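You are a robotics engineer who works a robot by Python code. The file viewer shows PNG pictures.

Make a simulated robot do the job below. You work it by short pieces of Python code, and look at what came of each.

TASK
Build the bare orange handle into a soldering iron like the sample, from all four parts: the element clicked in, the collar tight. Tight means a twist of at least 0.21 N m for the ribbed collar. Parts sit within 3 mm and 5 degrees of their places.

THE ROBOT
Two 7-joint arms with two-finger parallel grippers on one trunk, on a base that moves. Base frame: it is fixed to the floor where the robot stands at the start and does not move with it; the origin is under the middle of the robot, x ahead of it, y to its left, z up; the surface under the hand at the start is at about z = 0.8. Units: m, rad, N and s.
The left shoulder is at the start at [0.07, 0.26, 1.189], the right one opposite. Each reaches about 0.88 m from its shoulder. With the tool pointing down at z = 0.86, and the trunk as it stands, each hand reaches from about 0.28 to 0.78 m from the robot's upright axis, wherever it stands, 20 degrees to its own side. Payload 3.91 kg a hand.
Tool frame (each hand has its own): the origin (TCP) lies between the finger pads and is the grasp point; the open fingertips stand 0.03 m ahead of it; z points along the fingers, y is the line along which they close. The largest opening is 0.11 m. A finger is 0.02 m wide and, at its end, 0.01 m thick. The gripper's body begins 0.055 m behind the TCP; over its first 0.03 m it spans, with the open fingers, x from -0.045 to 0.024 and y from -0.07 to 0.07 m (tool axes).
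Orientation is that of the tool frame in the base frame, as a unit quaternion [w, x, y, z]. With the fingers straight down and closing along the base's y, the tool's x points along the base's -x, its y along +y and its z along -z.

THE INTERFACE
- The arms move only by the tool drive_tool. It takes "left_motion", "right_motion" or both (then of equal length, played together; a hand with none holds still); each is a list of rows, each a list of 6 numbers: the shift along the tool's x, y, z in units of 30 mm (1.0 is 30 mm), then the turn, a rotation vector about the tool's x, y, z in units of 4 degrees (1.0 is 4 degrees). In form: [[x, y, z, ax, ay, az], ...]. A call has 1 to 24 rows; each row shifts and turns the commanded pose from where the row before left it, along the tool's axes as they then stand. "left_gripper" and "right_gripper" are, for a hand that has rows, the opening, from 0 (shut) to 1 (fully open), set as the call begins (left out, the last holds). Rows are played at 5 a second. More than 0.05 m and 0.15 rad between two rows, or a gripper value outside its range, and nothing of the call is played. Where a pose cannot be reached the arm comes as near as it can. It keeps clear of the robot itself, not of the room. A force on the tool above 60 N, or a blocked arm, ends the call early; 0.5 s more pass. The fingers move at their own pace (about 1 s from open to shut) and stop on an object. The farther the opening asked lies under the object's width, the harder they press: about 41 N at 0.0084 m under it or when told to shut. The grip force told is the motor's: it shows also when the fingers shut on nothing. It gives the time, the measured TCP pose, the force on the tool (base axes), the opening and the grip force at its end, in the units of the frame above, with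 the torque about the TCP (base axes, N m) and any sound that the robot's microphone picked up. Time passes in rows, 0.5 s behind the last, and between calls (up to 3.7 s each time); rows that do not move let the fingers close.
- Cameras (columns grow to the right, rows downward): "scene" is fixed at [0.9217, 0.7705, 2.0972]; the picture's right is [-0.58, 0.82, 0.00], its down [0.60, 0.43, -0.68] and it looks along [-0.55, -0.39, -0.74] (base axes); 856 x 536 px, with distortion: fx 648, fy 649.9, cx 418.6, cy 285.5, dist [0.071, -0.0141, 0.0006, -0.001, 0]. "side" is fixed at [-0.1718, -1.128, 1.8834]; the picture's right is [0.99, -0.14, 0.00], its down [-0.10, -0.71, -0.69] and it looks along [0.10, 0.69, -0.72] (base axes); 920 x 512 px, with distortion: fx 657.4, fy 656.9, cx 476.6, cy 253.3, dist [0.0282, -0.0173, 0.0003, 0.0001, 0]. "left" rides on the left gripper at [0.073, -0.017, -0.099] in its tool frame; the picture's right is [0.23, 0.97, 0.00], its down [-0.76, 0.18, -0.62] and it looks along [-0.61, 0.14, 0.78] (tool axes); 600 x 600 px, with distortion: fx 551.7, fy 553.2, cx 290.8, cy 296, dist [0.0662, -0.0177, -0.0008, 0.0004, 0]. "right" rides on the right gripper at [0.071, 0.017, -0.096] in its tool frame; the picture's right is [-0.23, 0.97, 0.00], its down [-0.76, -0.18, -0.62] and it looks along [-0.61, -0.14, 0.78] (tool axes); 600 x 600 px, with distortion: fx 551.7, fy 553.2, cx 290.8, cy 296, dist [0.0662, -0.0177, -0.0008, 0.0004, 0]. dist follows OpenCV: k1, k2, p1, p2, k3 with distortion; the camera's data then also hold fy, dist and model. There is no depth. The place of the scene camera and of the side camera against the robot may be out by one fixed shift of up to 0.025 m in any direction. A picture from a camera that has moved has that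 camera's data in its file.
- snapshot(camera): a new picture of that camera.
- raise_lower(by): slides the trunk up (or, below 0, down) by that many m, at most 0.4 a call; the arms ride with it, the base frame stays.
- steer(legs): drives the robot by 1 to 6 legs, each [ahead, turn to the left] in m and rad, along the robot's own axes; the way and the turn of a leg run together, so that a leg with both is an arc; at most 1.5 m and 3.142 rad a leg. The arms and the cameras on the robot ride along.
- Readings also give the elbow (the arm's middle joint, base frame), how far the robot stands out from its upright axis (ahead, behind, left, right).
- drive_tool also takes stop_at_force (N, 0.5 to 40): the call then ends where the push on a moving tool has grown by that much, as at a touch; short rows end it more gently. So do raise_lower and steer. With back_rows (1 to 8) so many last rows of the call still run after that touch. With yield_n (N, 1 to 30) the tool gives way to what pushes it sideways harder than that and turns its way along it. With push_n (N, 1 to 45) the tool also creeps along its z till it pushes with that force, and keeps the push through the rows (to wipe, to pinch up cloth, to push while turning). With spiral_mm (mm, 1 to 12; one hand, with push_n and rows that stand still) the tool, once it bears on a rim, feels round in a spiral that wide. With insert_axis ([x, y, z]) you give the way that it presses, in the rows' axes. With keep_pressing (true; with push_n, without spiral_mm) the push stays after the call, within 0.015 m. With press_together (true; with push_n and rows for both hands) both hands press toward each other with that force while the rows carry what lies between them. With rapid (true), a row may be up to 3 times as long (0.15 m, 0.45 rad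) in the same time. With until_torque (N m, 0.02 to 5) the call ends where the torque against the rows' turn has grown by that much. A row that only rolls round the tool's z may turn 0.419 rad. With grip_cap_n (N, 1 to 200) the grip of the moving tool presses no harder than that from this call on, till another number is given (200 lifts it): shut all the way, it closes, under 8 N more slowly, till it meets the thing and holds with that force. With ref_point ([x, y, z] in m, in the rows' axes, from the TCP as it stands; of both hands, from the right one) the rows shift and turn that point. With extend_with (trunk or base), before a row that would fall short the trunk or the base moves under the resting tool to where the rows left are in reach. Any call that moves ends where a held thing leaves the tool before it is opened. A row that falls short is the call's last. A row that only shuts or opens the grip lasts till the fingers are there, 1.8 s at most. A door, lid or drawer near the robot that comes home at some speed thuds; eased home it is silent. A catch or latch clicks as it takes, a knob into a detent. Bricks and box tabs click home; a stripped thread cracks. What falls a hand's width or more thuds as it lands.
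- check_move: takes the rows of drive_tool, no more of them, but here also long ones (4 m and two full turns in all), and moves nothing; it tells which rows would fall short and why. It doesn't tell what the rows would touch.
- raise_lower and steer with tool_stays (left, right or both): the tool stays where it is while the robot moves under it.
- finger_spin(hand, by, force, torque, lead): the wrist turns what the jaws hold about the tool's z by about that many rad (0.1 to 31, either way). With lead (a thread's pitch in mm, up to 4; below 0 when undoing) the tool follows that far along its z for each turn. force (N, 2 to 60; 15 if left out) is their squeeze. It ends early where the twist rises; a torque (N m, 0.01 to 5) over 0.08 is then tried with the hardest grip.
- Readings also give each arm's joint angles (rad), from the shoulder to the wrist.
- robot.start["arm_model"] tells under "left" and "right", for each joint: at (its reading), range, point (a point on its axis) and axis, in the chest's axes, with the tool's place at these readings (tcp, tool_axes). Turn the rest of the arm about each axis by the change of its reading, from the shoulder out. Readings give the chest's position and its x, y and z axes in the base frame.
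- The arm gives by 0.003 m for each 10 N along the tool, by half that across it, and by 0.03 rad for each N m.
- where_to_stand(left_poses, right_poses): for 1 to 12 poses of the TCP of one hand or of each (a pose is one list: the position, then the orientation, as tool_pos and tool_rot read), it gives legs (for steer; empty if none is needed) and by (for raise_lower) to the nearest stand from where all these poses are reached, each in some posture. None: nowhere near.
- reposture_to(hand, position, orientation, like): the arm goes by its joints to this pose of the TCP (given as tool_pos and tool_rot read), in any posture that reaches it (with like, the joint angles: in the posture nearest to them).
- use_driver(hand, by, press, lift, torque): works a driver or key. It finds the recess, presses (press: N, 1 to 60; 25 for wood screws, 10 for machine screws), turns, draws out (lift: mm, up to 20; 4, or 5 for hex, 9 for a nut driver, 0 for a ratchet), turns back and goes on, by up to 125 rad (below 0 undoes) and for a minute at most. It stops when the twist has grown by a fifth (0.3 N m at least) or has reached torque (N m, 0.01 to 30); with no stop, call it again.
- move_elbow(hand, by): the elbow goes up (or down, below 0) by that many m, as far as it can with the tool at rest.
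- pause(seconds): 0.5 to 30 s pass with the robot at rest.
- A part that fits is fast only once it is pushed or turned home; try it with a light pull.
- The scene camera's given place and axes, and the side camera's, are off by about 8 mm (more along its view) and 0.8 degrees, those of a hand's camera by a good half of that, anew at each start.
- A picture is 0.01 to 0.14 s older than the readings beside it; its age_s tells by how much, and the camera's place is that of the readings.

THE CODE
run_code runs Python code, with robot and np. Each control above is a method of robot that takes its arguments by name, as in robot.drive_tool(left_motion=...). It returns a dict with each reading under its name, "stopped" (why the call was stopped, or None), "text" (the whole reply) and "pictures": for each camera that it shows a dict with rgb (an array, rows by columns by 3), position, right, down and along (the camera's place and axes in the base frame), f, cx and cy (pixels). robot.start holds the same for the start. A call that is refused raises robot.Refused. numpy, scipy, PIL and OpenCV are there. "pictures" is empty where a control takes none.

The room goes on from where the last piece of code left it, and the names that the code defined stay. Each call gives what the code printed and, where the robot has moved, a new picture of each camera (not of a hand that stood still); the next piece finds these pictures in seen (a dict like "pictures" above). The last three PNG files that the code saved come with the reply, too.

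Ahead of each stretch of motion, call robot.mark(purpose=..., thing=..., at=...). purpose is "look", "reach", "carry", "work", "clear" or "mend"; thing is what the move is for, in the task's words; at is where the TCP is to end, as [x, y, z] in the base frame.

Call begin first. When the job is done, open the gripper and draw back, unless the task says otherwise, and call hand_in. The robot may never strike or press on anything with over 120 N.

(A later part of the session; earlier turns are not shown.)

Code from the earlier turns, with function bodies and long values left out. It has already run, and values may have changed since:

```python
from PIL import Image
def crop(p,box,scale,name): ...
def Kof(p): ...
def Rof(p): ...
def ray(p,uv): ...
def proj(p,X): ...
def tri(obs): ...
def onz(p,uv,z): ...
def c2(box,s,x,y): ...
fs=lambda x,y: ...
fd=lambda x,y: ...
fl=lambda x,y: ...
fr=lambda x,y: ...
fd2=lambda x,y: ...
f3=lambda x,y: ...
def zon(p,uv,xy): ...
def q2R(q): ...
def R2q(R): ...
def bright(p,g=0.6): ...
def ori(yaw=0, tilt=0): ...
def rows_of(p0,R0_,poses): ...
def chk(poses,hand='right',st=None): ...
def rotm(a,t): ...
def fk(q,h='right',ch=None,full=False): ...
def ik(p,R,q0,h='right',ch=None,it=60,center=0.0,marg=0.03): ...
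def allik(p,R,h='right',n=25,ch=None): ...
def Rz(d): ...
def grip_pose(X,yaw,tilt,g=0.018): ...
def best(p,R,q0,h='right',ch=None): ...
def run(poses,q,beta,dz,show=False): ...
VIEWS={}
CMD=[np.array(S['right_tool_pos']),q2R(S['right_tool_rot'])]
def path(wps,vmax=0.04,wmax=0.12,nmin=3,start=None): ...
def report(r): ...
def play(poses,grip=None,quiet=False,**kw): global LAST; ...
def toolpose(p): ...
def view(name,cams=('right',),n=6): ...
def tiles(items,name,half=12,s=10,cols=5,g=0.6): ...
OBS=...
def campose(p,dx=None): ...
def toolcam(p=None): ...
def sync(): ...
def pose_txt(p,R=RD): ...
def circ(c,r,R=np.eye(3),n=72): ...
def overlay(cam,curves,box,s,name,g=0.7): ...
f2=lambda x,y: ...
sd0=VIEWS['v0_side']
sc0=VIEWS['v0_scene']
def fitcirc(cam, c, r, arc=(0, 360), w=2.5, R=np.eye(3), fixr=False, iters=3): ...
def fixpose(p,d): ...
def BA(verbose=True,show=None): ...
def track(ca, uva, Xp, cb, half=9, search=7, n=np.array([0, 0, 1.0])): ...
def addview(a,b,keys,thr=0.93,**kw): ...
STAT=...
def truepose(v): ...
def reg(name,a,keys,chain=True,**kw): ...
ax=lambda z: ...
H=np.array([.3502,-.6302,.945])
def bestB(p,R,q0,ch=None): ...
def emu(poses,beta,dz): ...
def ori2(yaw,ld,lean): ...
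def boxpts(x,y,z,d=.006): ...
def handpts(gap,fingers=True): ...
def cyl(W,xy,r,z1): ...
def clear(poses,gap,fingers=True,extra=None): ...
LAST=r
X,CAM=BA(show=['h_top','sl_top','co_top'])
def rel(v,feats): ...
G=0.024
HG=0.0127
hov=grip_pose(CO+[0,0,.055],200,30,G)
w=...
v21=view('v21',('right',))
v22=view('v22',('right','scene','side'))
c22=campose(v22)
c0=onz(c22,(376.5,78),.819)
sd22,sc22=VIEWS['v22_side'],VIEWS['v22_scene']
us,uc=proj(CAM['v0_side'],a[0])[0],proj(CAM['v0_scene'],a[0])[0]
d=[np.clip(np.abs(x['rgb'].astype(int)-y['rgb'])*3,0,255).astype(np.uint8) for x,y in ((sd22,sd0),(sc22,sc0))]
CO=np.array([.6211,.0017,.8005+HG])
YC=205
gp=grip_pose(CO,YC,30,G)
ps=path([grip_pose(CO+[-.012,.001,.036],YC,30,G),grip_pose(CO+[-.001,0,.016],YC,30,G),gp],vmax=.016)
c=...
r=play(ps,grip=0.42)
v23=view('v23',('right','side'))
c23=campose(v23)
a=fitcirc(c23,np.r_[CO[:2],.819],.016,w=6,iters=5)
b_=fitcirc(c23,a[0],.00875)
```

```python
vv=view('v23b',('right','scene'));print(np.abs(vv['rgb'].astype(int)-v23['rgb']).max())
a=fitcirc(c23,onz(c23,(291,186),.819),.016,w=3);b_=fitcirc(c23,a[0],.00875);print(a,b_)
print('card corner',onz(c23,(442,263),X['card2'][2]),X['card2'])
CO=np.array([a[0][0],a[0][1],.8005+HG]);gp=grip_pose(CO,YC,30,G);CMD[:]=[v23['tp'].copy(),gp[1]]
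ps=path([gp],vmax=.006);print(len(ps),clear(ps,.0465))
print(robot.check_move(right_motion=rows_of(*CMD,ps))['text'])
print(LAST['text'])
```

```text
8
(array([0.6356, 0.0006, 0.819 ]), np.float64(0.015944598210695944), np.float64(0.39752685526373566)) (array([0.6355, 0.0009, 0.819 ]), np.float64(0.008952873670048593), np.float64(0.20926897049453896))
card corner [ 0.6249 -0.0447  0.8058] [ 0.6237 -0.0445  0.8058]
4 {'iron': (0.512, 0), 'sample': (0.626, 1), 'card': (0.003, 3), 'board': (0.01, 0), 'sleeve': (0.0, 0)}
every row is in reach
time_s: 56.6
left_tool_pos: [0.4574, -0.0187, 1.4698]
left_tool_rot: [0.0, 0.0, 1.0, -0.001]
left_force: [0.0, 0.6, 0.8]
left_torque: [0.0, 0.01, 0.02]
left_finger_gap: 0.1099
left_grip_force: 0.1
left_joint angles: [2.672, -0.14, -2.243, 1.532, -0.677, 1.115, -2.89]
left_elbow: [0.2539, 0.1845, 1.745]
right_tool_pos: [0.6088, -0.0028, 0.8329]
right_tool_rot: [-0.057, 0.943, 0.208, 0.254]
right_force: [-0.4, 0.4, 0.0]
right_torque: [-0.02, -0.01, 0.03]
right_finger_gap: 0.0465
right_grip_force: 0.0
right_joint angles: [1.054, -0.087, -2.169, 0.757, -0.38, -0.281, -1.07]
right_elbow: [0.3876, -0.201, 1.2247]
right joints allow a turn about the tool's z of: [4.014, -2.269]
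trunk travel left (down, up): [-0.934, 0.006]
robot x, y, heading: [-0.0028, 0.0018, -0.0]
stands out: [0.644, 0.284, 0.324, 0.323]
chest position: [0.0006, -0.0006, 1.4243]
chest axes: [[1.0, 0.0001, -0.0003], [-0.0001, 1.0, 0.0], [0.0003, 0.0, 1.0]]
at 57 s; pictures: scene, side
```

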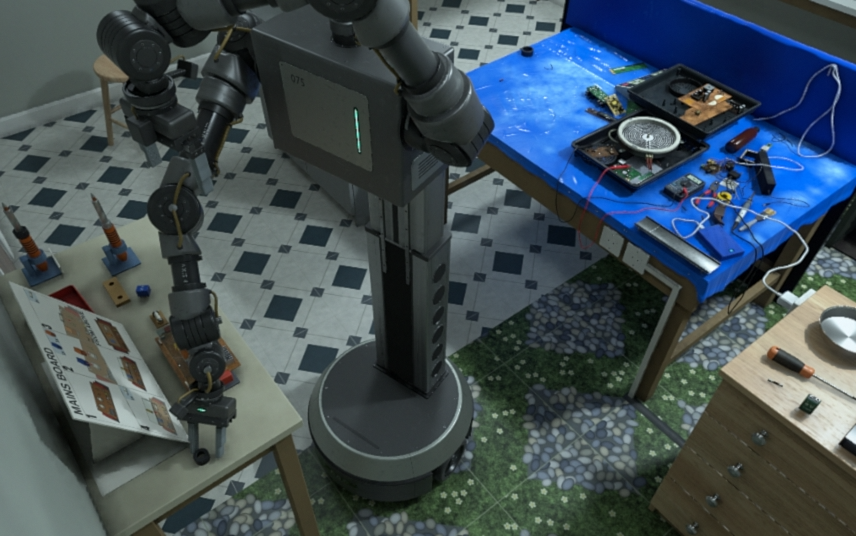

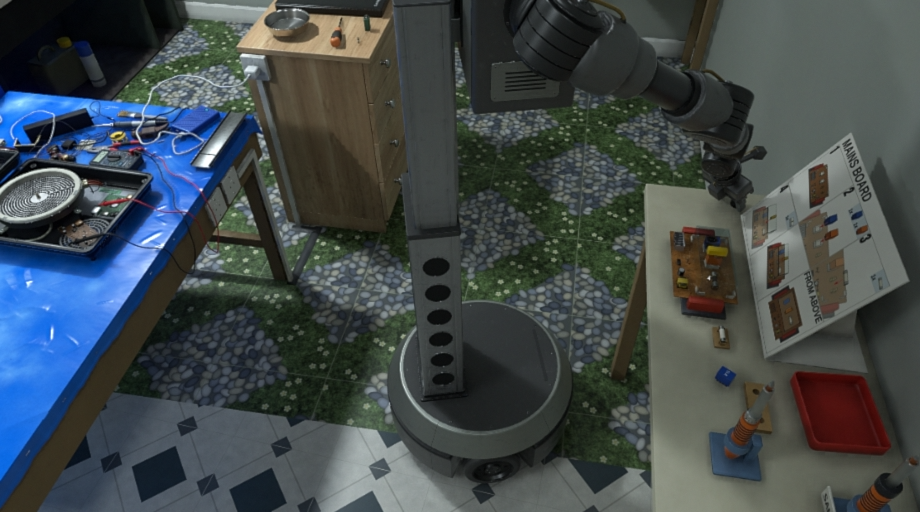

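```python
robot.mark(purpose='reach',thing='collar',at=[float(x) for x in gp[0]])
d=gp[0]-CMD[0];dy=gp[1][:,1]*np.dot(d,gp[1][:,1])
ps=[(CMD[0]+dy*u+(d-dy)*v,gp[1]) for u,v in [(.4,.15),(.85,.45),(1,.8),(1,1)]]
r=play(ps,quiet=True)
v24=view('v24',('right',));reg('v24',[],[]);c24=campose(v24)
a=fitcirc(c24,np.r_[CO[:2],.819],.016,w=7,iters=5);a=fitcirc(c24,a[0],.016,w=2);axp=v24['tp']+v24['tR']@[0,0,G];print(a,axp,r['right_force'])
if a[2]<0.6 and np.linalg.norm((a[0]-axp)[:2])<0.0025:
    r=play([tuple(CMD)],grip=0.0,grip_cap_n=30)
    v25=view('v25',('right','side'));reg('v25',[],[]);print(pose_txt(v25,gp[1]))
    c25=campose(v25);a=fitcirc(c25,a[0],.016,w=5);b_=fitcirc(c25,a[0],.0089,w=4);print(a,b_)
    overlay(c25,[circ(a[0],a[1]),circ(b_[0],b_[1])],(140,130,440,380),3.5,'a.png')
```

```text
(array([0.6354, 0.0013, 0.819 ]), np.float64(0.015904246603141464), np.float64(0.2904433258483284)) [ 0.6364 -0.      0.8133] [0.2, -0.2, 0.9]
time_s: 59.3
right_tool_pos: [0.6263, -0.0051, 0.8329]
right_tool_rot: [-0.057, 0.943, 0.208, 0.254]
right_force: [0.5, -0.4, -0.5]
right_mean force: [-0.12, -0.12, 0.29]
right_torque: [-0.01, -0.01, -0.05]
right_finger_gap: 0.0315
right_grip_force: 24.4
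right_joint angles: [1.038, -0.122, -2.169, 0.634, -0.38, -0.199, -1.098]
right_elbow: [0.3836, -0.1895, 1.2198]
right joints allow a turn about the tool's z of: [4.014, -2.269]
trunk travel left (down, up): [-0.934, 0.006]
robot x, y, heading: [-0.0028, 0.0018, -0.0]
chest position: [0.0005, -0.0007, 1.4243]
stopped: None
(array([ 0.6255, -0.0048,  0.8343]), array([-0.0279,  0.026 , -0.0711]))
(array([0.6361, 0.0002, 0.819 ]), np.float64(0.015977212063883712), np.float64(0.4090987813328319)) (array([0.6361, 0.0005, 0.819 ]), np.float64(0.008919550997620207), np.float64(0.8184603204606025))
at 59 s; pictures: scene, right, side, a.png
```

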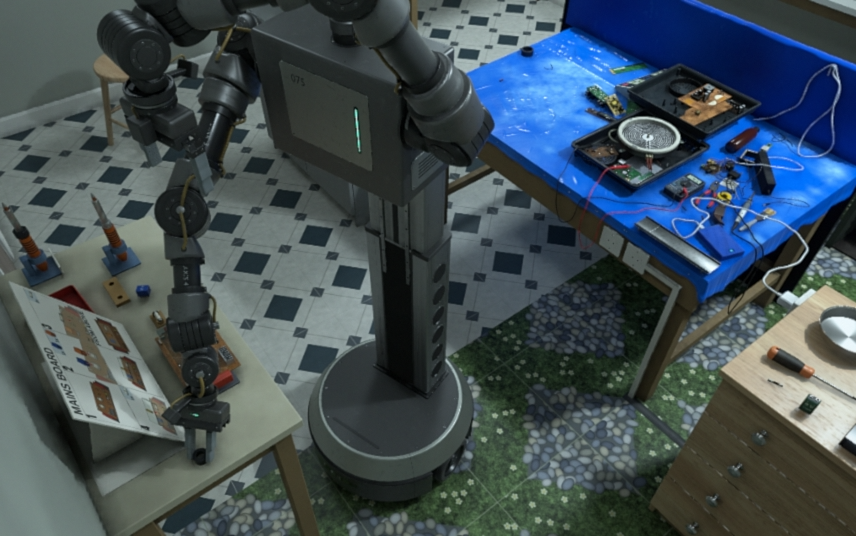

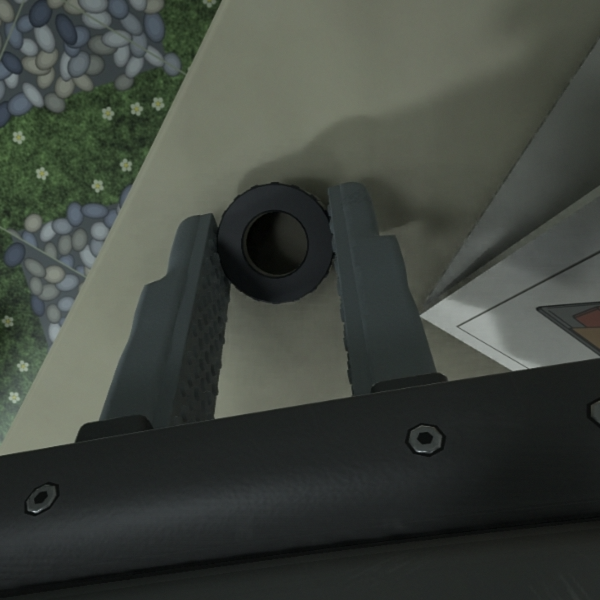

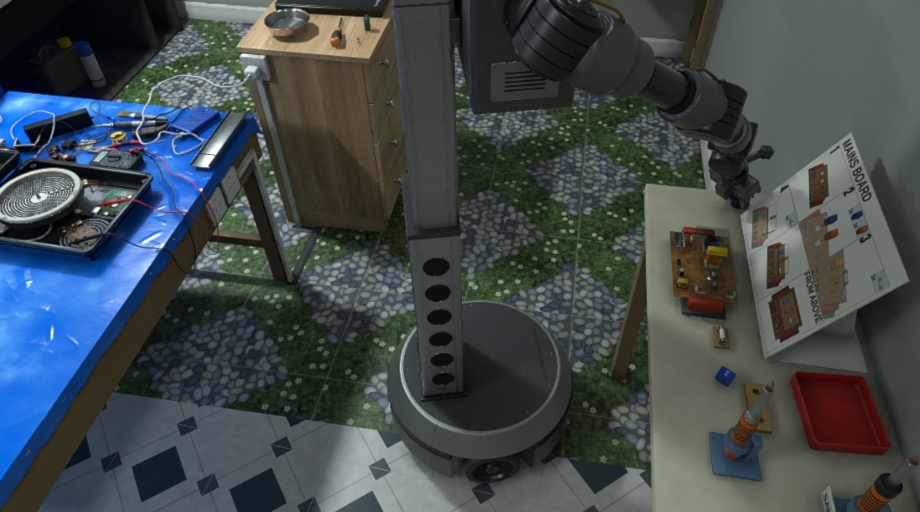

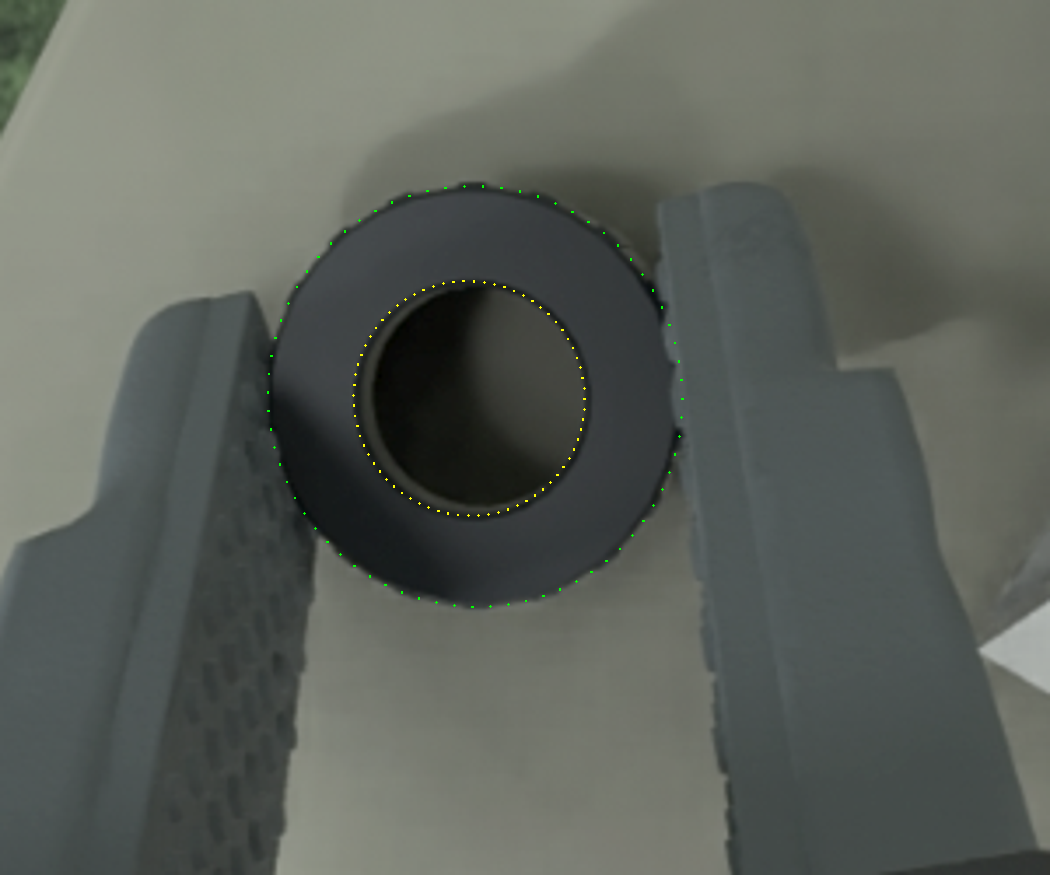

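```python
CT=v25['tR'].T@(a[0]-v25['tp']);print('collar top in tool',CT)
H=np.array([.3510,-.6307,.945]);Y0=230
gpz=lambda z,y,xy=None:grip_pose([*(H[:2] if xy is None else xy),z],y,30,G)
ps=path([grip_pose(CO+[-.004,.001,.025],YC,30,G),grip_pose((.585,-.03,.94),208,30,G),grip_pose((.45,-.35,1.04),220,30,G),grip_pose((.378,-.565,1.078),227,30,G),gpz(1.069,Y0)],vmax=.04)
print(len(ps),clear(ps,.032))
c=robot.check_move(right_motion=rows_of(*CMD,ps))['text'];print(c);assert c.startswith('every')
robot.mark(purpose='carry',thing='collar',at=[float(x) for x in gpz(.955,Y0)[0]])
r=play(ps)
v26=view('v26',('right','side','scene'));reg('v26',[],[]);print(pose_txt(v26,CMD[1]),CMD[0])
c26=campose(v26)
overlay(c26,[circ((.3517,-.631,1.018),.008),circ((.351,-.6307,.931),.015),circ(v26['tp']+v26['tR']@CT,.016)],(180,150,400,340),5,'a.png')
crop(bright(VIEWS['v26_side']),(715,330,815,440),9,'b.png')
```

```text
collar top in tool [ 0.0025 -0.      0.0191]
22 {'iron': (0.018, 21), 'sample': (0.149, 21), 'card': (0.013, 0), 'board': (0.02, 0), 'sleeve': (0.009, 0)}
every row is in reach
time_s: 64.2
right_tool_pos: [0.3438, -0.6414, 1.0891]
right_tool_rot: [-0.111, 0.876, 0.408, 0.233]
right_force: [-0.1, -0.3, 0.4]
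right_torque: [-0.01, 0.0, 0.01]
right_finger_gap: 0.0315
right_grip_force: 23.7
right_joint angles: [1.63, 1.693, -1.988, 1.515, -0.934, 0.459, -2.548]
right_elbow: [0.053, -0.6382, 1.4101]
right joints allow a turn about the tool's z of: [5.585, -0.349]
trunk travel left (down, up): [-0.934, 0.006]
robot x, y, heading: [-0.0028, 0.0018, -0.0]
chest position: [0.0001, -0.0009, 1.4242]
stopped: None
(array([ 0.3433, -0.6402,  1.0898]), array([ 0.1151,  0.2463, -0.0658])) [ 0.3433 -0.6399  1.0898]
at 64 s; pictures: scene, right, side, a.png, b.png
```

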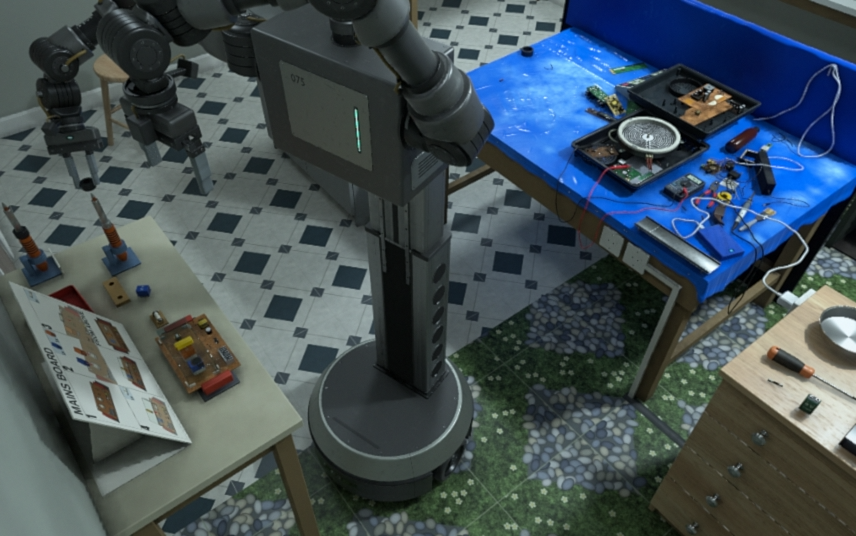

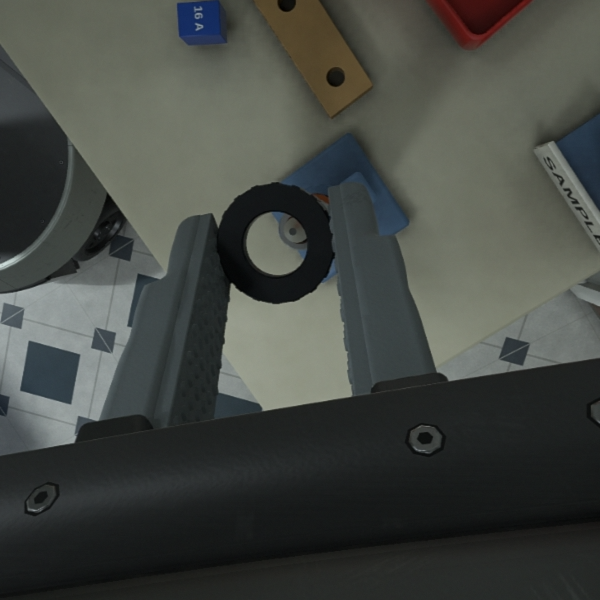

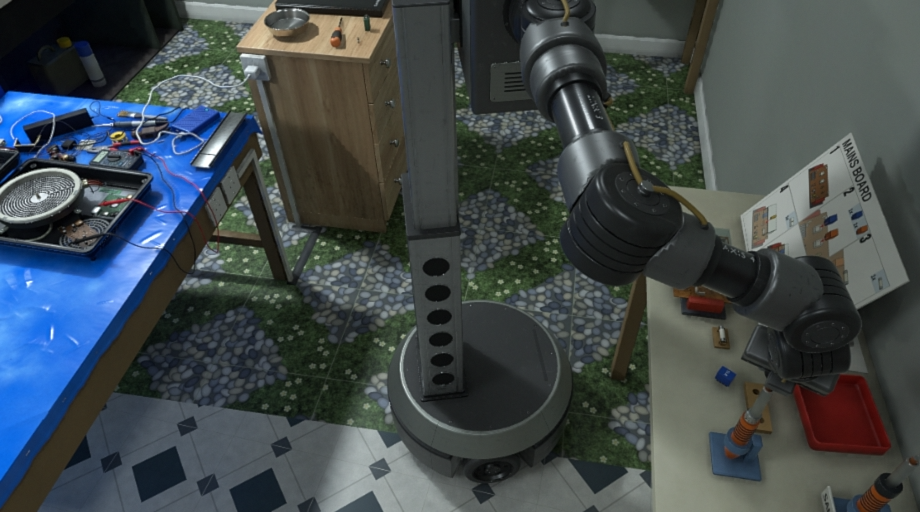

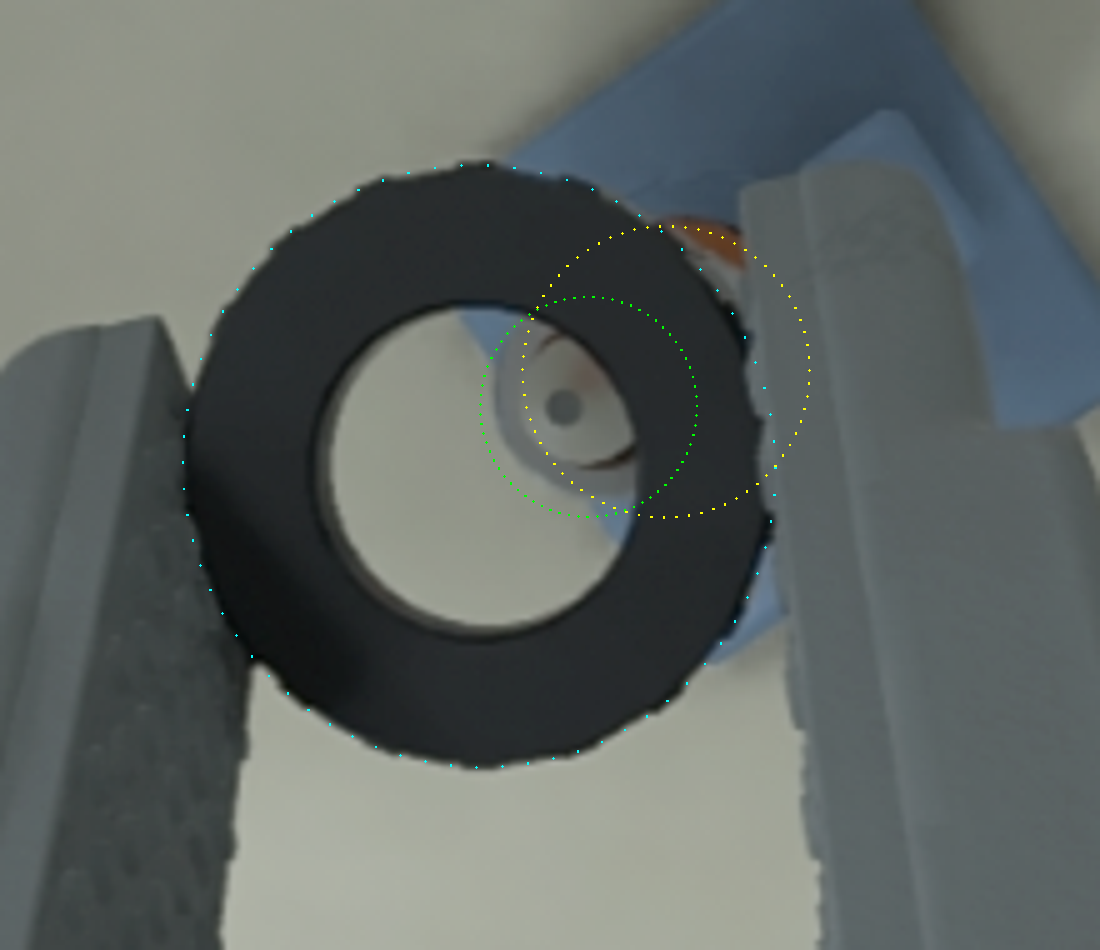

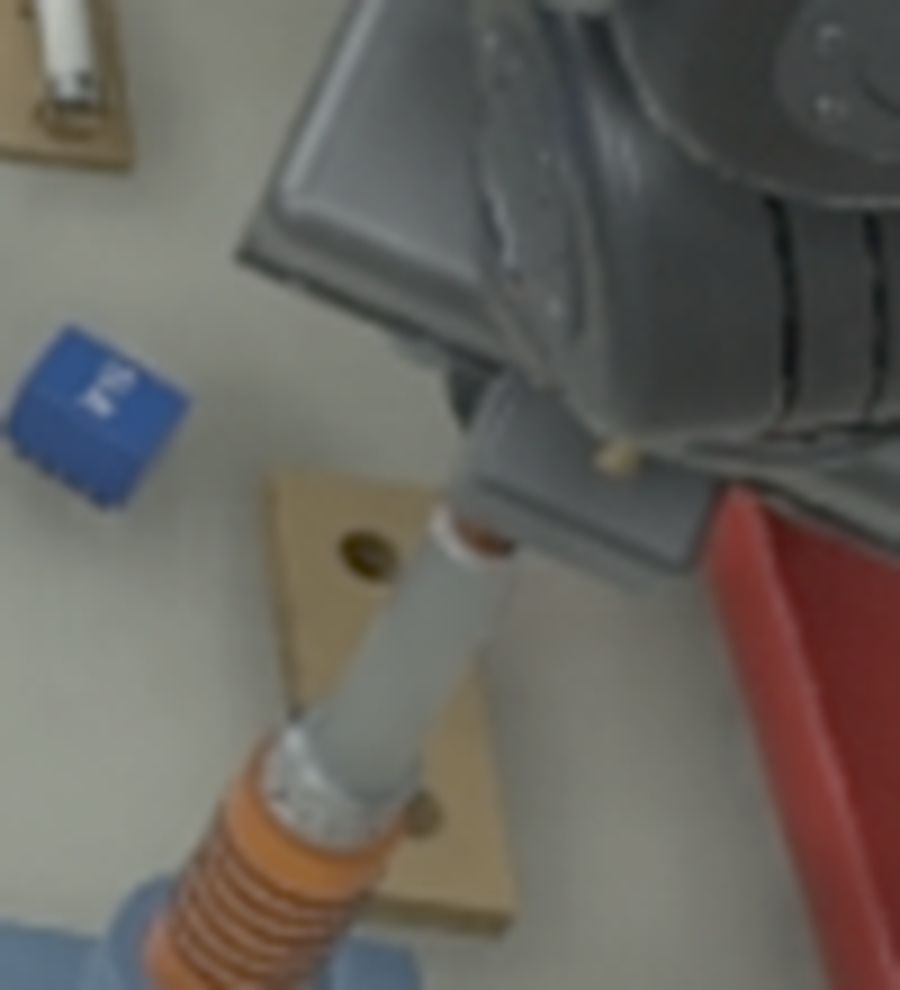

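```python
for v in ['v10','v4','v18']: addview(v,'v26',[k for k in STAT if 'v26' not in OBS[k]],thr=0.9,search=8)
OBS['pt']={'v26':(292.1,230.9),'v21':c2((200,100),3.3,257,987)}
for v in ['v18']: addview(v,'v21',STAT,thr=0.9,search=8)
addview('v10','v21',['hb2','hb'],thr=0.9,search=8)
X,CAM=BA(show=['h_top','pt','card2'])
t,R=truepose('v26');tcm=toolcam(v26);Rcol=(ori(0,30).T)
ct=fitcirc(tcm,CT,.016,R=Rcol);ch_=fitcirc(tcm,CT,.009,R=Rcol,w=1.5);print(ct,ch_)
print('tcp',t,'collar top',t+R@ct[0],'axis pt',t+R@[0,0,G])
s=fitcirc(CAM['v26'],(.3525,-.6308,1.018),.0078,arc=(150,260),fixr=True);print('sleeve top',s, 'point',onz(CAM['v26'],(292.1,230.9),1.0405))
c21=CAM['v21']
s1=fitcirc(c21,(.3517,-.631,1.0175),.0078,arc=(150,330));s2=fitcirc(c21,(.3512,-.631,.946),.0109,arc=(150,330));s3=fitcirc(c21,(.351,-.6307,.931),.0152,arc=(150,330),w=3);print(s1,s2,s3,sep='\n')
overlay(c21,[circ(x[0],x[1]) for x in (s1,s2,s3)],(230,100,330,350),4.5,'a.png')
overlay(CAM['v26'],[circ(s[0],s[1]),circ(t+R@ch_[0],ch_[1]),circ(np.r_[X['h_top'][:2],.931],.015)],(230,185,350,285),8,'b.png')
```

```text
v10 v26 {'rack1': 0.88, 'rack2': 0, 'rack3': 0.87, 'rack1b': 0.93, 'rack2b': 0, 'hb': 0.96, 'cube1': 0.94, 'cube2': 0, 'hb2': 0.97, 'sign3': 0, 'sign4': 0.82, 'tray1': 0, 'hole': 0.95, 'cube4': 0.91, 'card1': 0}
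v4 v26 {'rack1': 0.86, 'rack2': 0, 'rack3': 0.87, 'rack2b': 0, 'cube2': 0, 'sign': 0.85, 'sign3': 0, 'sign4': 0.82, 'tray1': 0, 'card1': 0}
v18 v26 {'rack3': 0.9}
v18 v21 {'rack3': 0.96, 'hb': 0.73, 'cube1': 0.97, 'cube4': 0.69}
v10 v21 {'hb2': 0.96, 'hb': 0.76}
cal [ 0.0107  0.0056 -0.0096 -0.0006  0.0061  0.0072 -0.0003  0.0007  0.0034] 
sd  [0.0003 0.0002 0.0005 0.0013 0.001  0.0013 0.0001 0.0001 0.0027] cost 87.35918170006454
[[-0.4, -0.3], [-0.0, 0.1], [0.4, 0.3], [0.1, -3.1], [0.4, -0.1], [-0.0, 1.2], [-0.3, 0.5], [0.3, -0.7], [-0.1, -0.2]]
v0 [-0.0001 -0.0001 -0.     -0.0008  0.0007 -0.0004] {}
v0_left [-0.001   0.0017  0.0038  0.0016 -0.0019 -0.0043] {}
v0_scene [-0.0029  0.0113 -0.0024 -0.002   0.0008  0.0054] {}
v0_side [ 0.0079  0.0122  0.0038 -0.0005 -0.0004  0.0053] {}
v1 [ 0.0007 -0.      0.0002 -0.0006 -0.0005  0.    ] {}
v10 [-0.0002  0.      0.0002 -0.      0.0009  0.0007] {}
v11 [ 0.0002  0.0005  0.0004  0.0011 -0.001   0.0009] {}
v13 [-0.0002  0.0003 -0.0001 -0.0002 -0.0002  0.0004] {}
v14 [-0.0002  0.      0.      0.0004  0.0007  0.0004] {'rack1b': (0.1, 1.0)}
v15 [-0.0002  0.     -0.0001  0.      0.0001  0.    ] {}
v16 [ 0.0003  0.      0.0002 -0.      0.      0.    ] {}
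v18 [-0.0002  0.0004 -0.0002  0.0002  0.0007 -0.0002] {}
v2 [ 0.0007 -0.0002 -0.0002  0.0012 -0.0008 -0.0008] {'hb': (1.8, 0.9)}
v21 [ 0.0006 -0.0001  0.0001  0.0012 -0.0006 -0.0003] {}
v22 [-0. -0. -0. -0.  0. -0.] {}
v26 [-0.0006  0.0001 -0.0001 -0.0015  0.0009  0.0002] {'hb': (-1.5, 0.3), 'rack1b': (1.0, -1.0), 'cube4': (1.4, 0.6)}
v4 [-0.0001 -0.0007 -0.0001  0.0006  0.0014  0.0002] {}
v5 [-0.0006 -0.0004 -0.0003 -0.0004  0.002  -0.0003] {}
v6 [ 0.0007 -0.0005  0.0001 -0.0023 -0.0009 -0.0014] {}
v8 [-0.0003  0.0005 -0.0001  0.0003  0.0002  0.    ] {}
h_top [ 0.3514 -0.6308  0.9435] [0.0004 0.0002 0.0008]
card2 [ 0.6241 -0.0442  0.8054] [0.0005 0.0004 0.001 ]
pt [ 0.3521 -0.6308  1.0396] [0.0004 0.0003 0.0006]
(array([ 0.0025, -0.    ,  0.0191]), np.float64(0.01594704306106744), np.float64(0.33747538819118394)) (array([0.0025, 0.0004, 0.0191]), np.float64(0.008318637629509467), np.float64(0.2481158141524612))
tcp [ 0.3428 -0.6402  1.0897] collar top [ 0.3502 -0.6312  1.0744] axis pt [ 0.3504 -0.631   1.0688]
sleeve top (array([ 0.3525, -0.6307,  1.018 ]), np.float64(0.007800000003121676), np.float64(0.2728636564735657)) point [ 0.3523 -0.6309  1.0405]
(array([ 0.3523, -0.6309,  1.0175]), np.float64(0.007682685437113633), np.float64(0.17269894817785947))
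(array([ 0.3517, -0.6318,  0.946 ]), np.float64(0.011114234204663152), np.float64(0.36799478653418055))
(array([ 0.351 , -0.6311,  0.931 ]), np.float64(0.013846670879562518), np.float64(0.12841110533035482))
at 64 s; pictures: a.png, b.png
```

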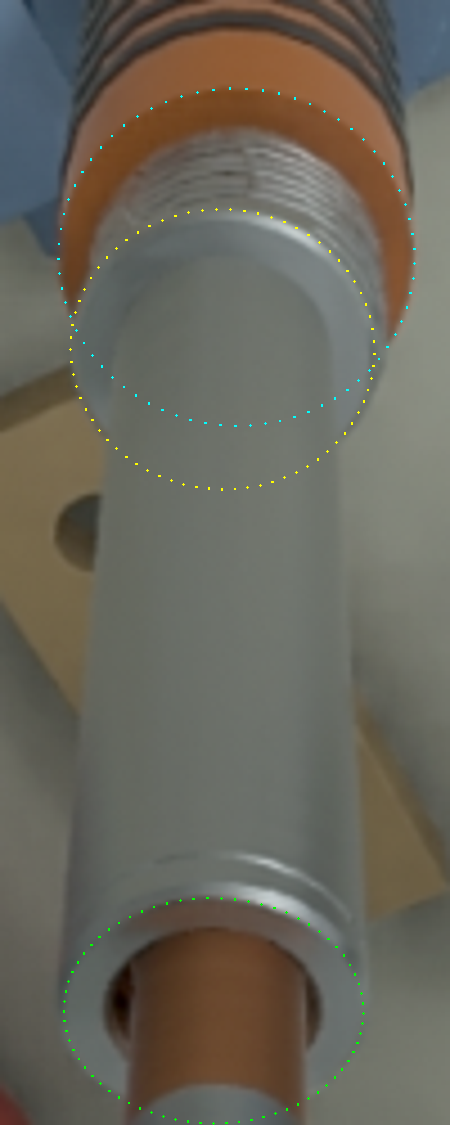

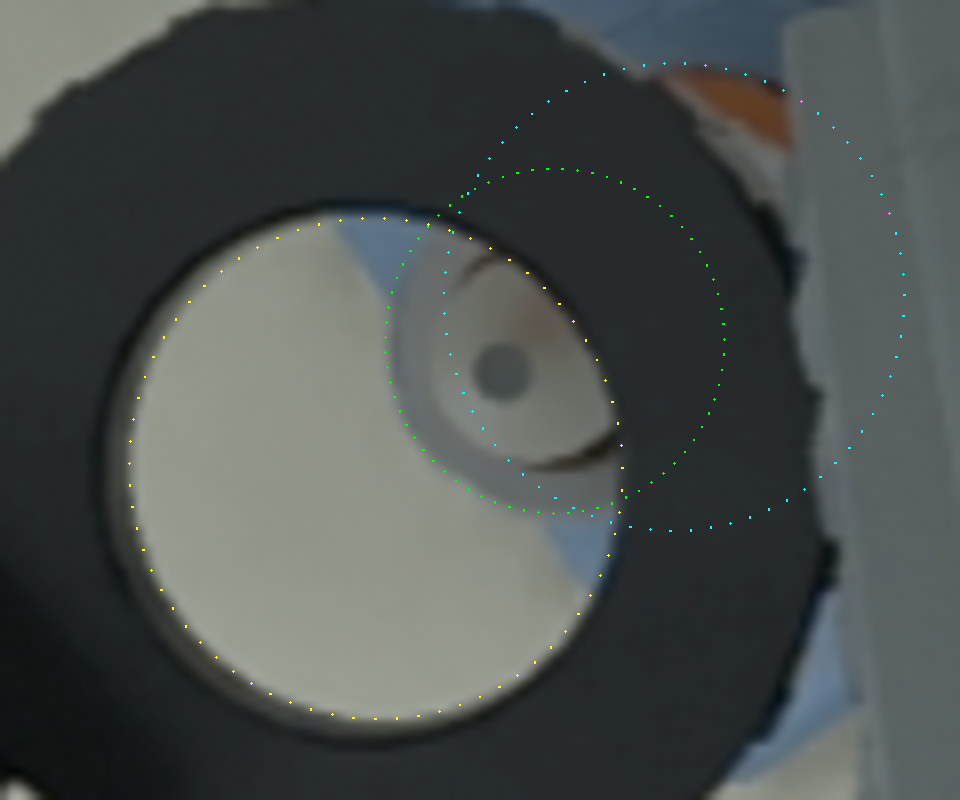

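```python
R=ori(Y0,30);CMD[:]=[t+[.0003,0,0],R]
H=np.array([.3514,-.6308,.9435])
zs=[1.066,1.061,1.055,1.049,1.043,1.037,1.031,1.025,1.020,1.016,1.012,1.007,1.001,.995,.989,.983,.977,.971,.966,.963]
ps=[gpz(z,Y0,(np.interp(z,[.963,1.01,1.055,1.069],[.3517,.3523,.3523,.3507]),-.6307)) for z in zs]
r=play(ps,stop_at_force=4)
v27=view('v27',('right','side','scene'));reg('v27',[],[]);print(pose_txt(v27,R),CMD[0])
c27=campose(v27)
overlay(c27,[circ((.3523,-.6308,1.017),.0078),circ(X['pt'],.0013),circ(v27['tp']+v27['tR']@CT,.016)],(100,150,400,380),3.7,'a.png')
crop(bright(VIEWS['v27_scene']),(50,150,150,260),9,'b.png')
```

```text
time_s: 67.3
right_tool_pos: [0.3435, -0.639, 1.0385]
right_tool_rot: [-0.112, 0.876, 0.407, 0.233]
right_force: [-0.4, 1.0, 2.3]
right_torque: [0.03, -0.01, 0.02]
right_finger_gap: 0.0315
right_grip_force: 24.5
right_joint angles: [1.522, 1.62, -2.131, 1.466, -0.661, 0.497, -2.489]
right_elbow: [0.0754, -0.6385, 1.4079]
right joints allow a turn about the tool's z of: [5.411, -0.524]
trunk travel left (down, up): [-0.934, 0.006]
robot x, y, heading: [-0.0028, 0.0018, -0.0]
chest position: [-0.0005, -0.0012, 1.4235]
stopped in row 12 (right hand): the force on the tool changed by as much as was asked; the commanded pose now lies on the row's line, as far along as the tool got
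stopped: stopped in row 12 (right hand): the force on the tool changed by as much as was asked; the commanded pose now lies on the row's line, as far along as the tool got
(array([ 0.3435, -0.6388,  1.0387]), array([0.1648, 0.3283, 0.0192])) [ 0.3435 -0.639   1.0385]
at 67 s; pictures: scene, right, side, a.png, b.png
```

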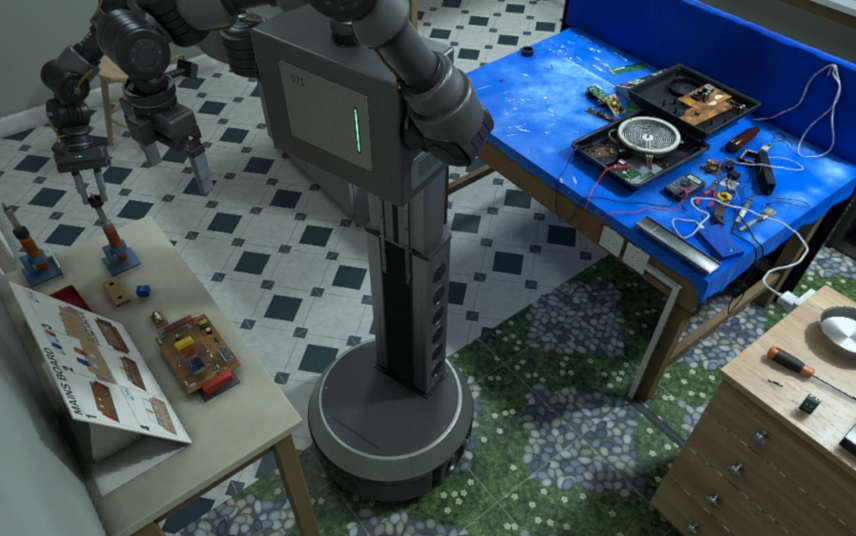

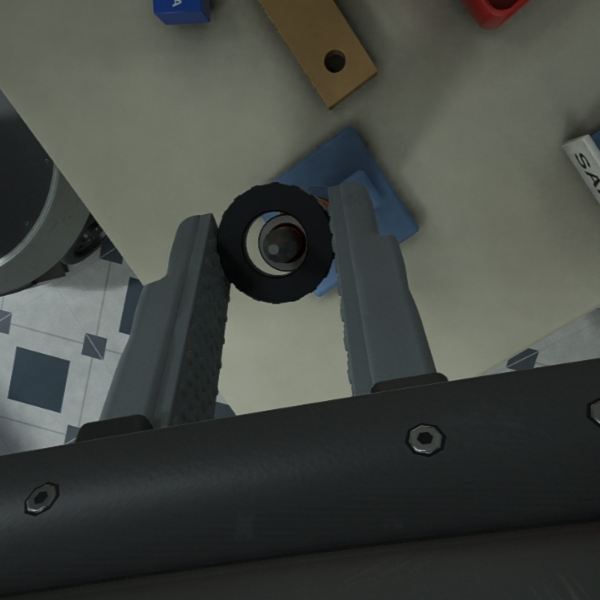

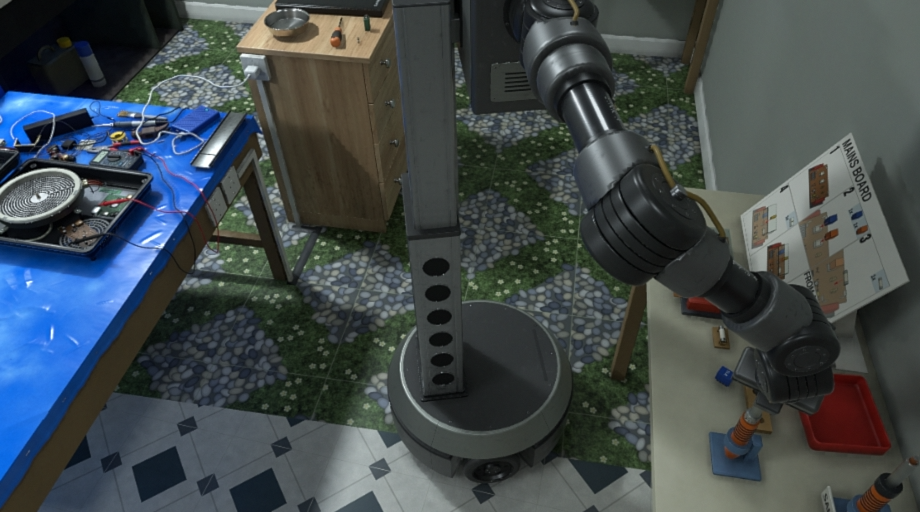

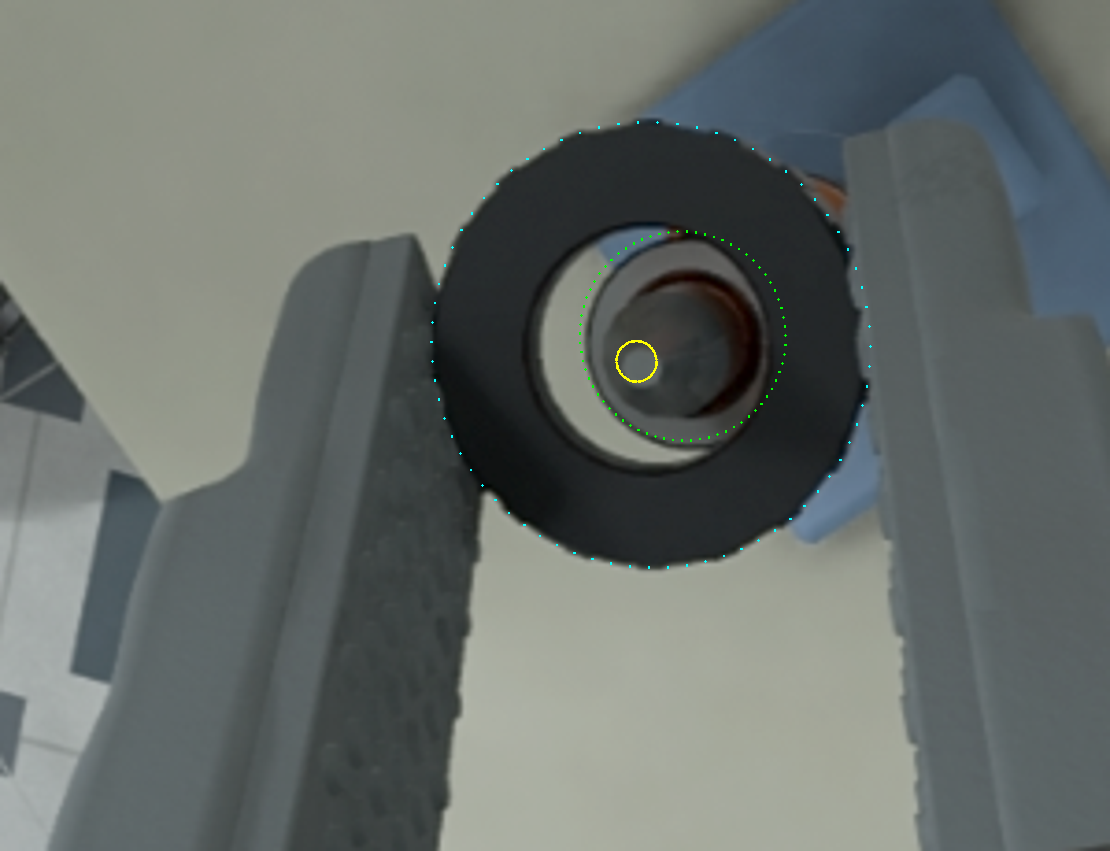

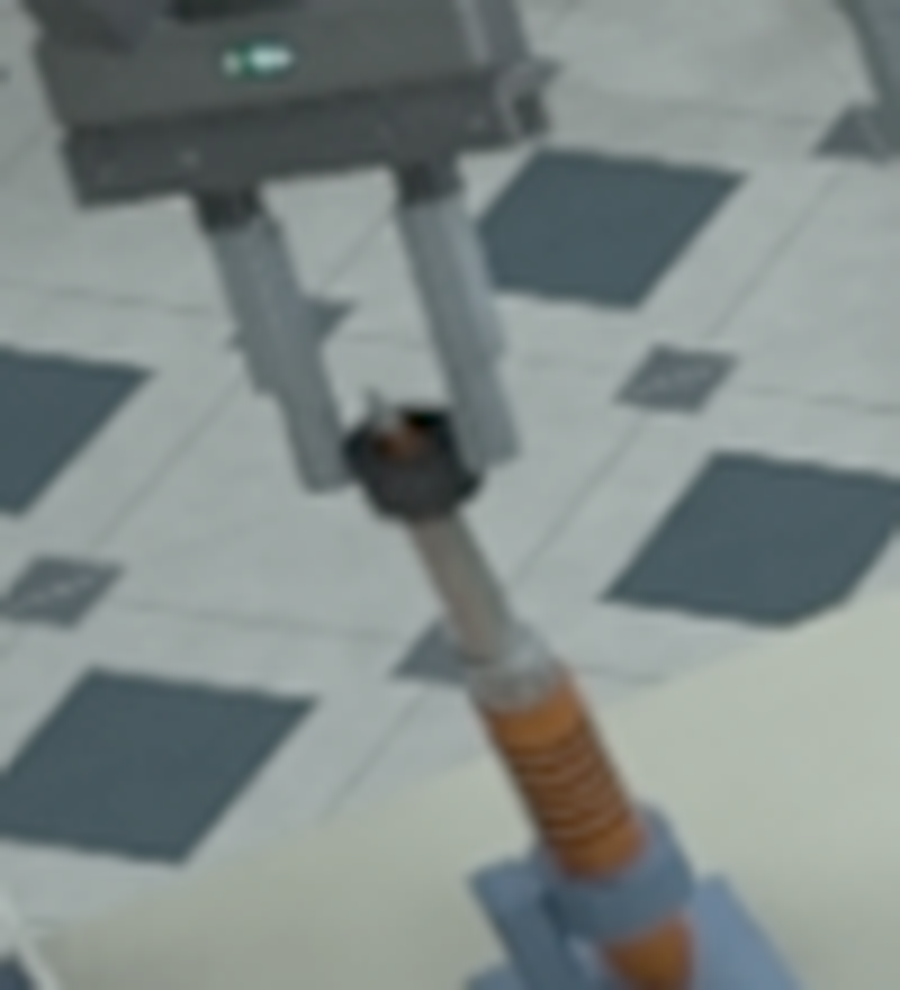

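```python
UP=ori(0,30).T@np.array([0,0,1.])
tcm=toolcam(v27)
s=fitcirc(tcm,CT-UP*.005+[0,.0017,0],.0078,R=Rcol,arc=(170,370),w=3,fixr=True);print(s)
off=Rcol.T@(s[0]-CT);d=R@(s[0]-CT);print('offset base',d)
overlay(tcm,[circ(s[0],s[1],Rcol),circ(CT,.016,Rcol)],(230,195,330,290),9,'b.png')
assert s[2]<.5 and np.linalg.norm(d[:2])<.003
p0=CMD[0].copy();d[2]=0
robot.mark(purpose='carry',thing='collar',at=[float(x) for x in gpz(.955,Y0)[0]])
ps=[(p0+d*u+[0,0,dz],R) for u,dz in [(.4,.0008),(1,.0008),(1,0),(1,-.002),(1,-.005),(1,-.009),(1,-.014)]]
zz=p0[2]-G*np.cos(np.pi/6)
ps+=[(p0+d+[np.interp(z,[.963,1.0],[-.0005,0]),0,z-zz],R) for z in [.998,.992,.986,.980,.974,.969,.965,.963]]
r=play(ps,stop_at_force=5)
v28=view('v28',('right','side','scene'));reg('v28',[],[],chain=False);print(pose_txt(v28,R),CMD[0])
c28=campose(v28)
overlay(c28,[circ((.3523,-.6308,1.017),.0078),circ(X['pt'],.0013),circ(v28['tp']+v28['tR']@CT,.016)],(100,150,400,380),3.7,'a.png')
crop(bright(VIEWS['v28_scene']),(50,150,150,260),9,'c.png')
```

```text
(array([-0.0004,  0.0022,  0.0232]), np.float64(0.007800000154490929), np.float64(0.1045033642843502))
offset base [ 0.0014 -0.0018 -0.005 ]
time_s: 69.0
right_tool_pos: [0.346, -0.6408, 1.0361]
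right_tool_rot: [-0.107, 0.876, 0.409, 0.232]
right_force: [0.4, 0.6, -0.6]
right_torque: [0.01, -0.03, 0.0]
right_finger_gap: 0.0315
right_grip_force: 24.5
right_joint angles: [1.517, 1.616, -2.128, 1.464, -0.654, 0.49, -2.489]
right_elbow: [0.0804, -0.6384, 1.4068]
right joints allow a turn about the tool's z of: [5.411, -0.524]
trunk travel left (down, up): [-0.934, 0.006]
robot x, y, heading: [-0.0028, 0.0018, -0.0]
chest position: [0.0008, -0.0021, 1.4242]
stopped in row 6 (right hand): the force on the tool changed by as much as was asked; the commanded pose now lies on the row's line, as far along as the tool got
stopped: stopped in row 6 (right hand): the force on the tool changed by as much as was asked; the commanded pose now lies on the row's line, as far along as the tool got
(array([ 0.3455, -0.6398,  1.0376]), array([-0.2675,  0.1174, -0.0449])) [ 0.346  -0.6408  1.0361]
at 69 s; pictures: scene, side, b.png, a.png, c.png
```

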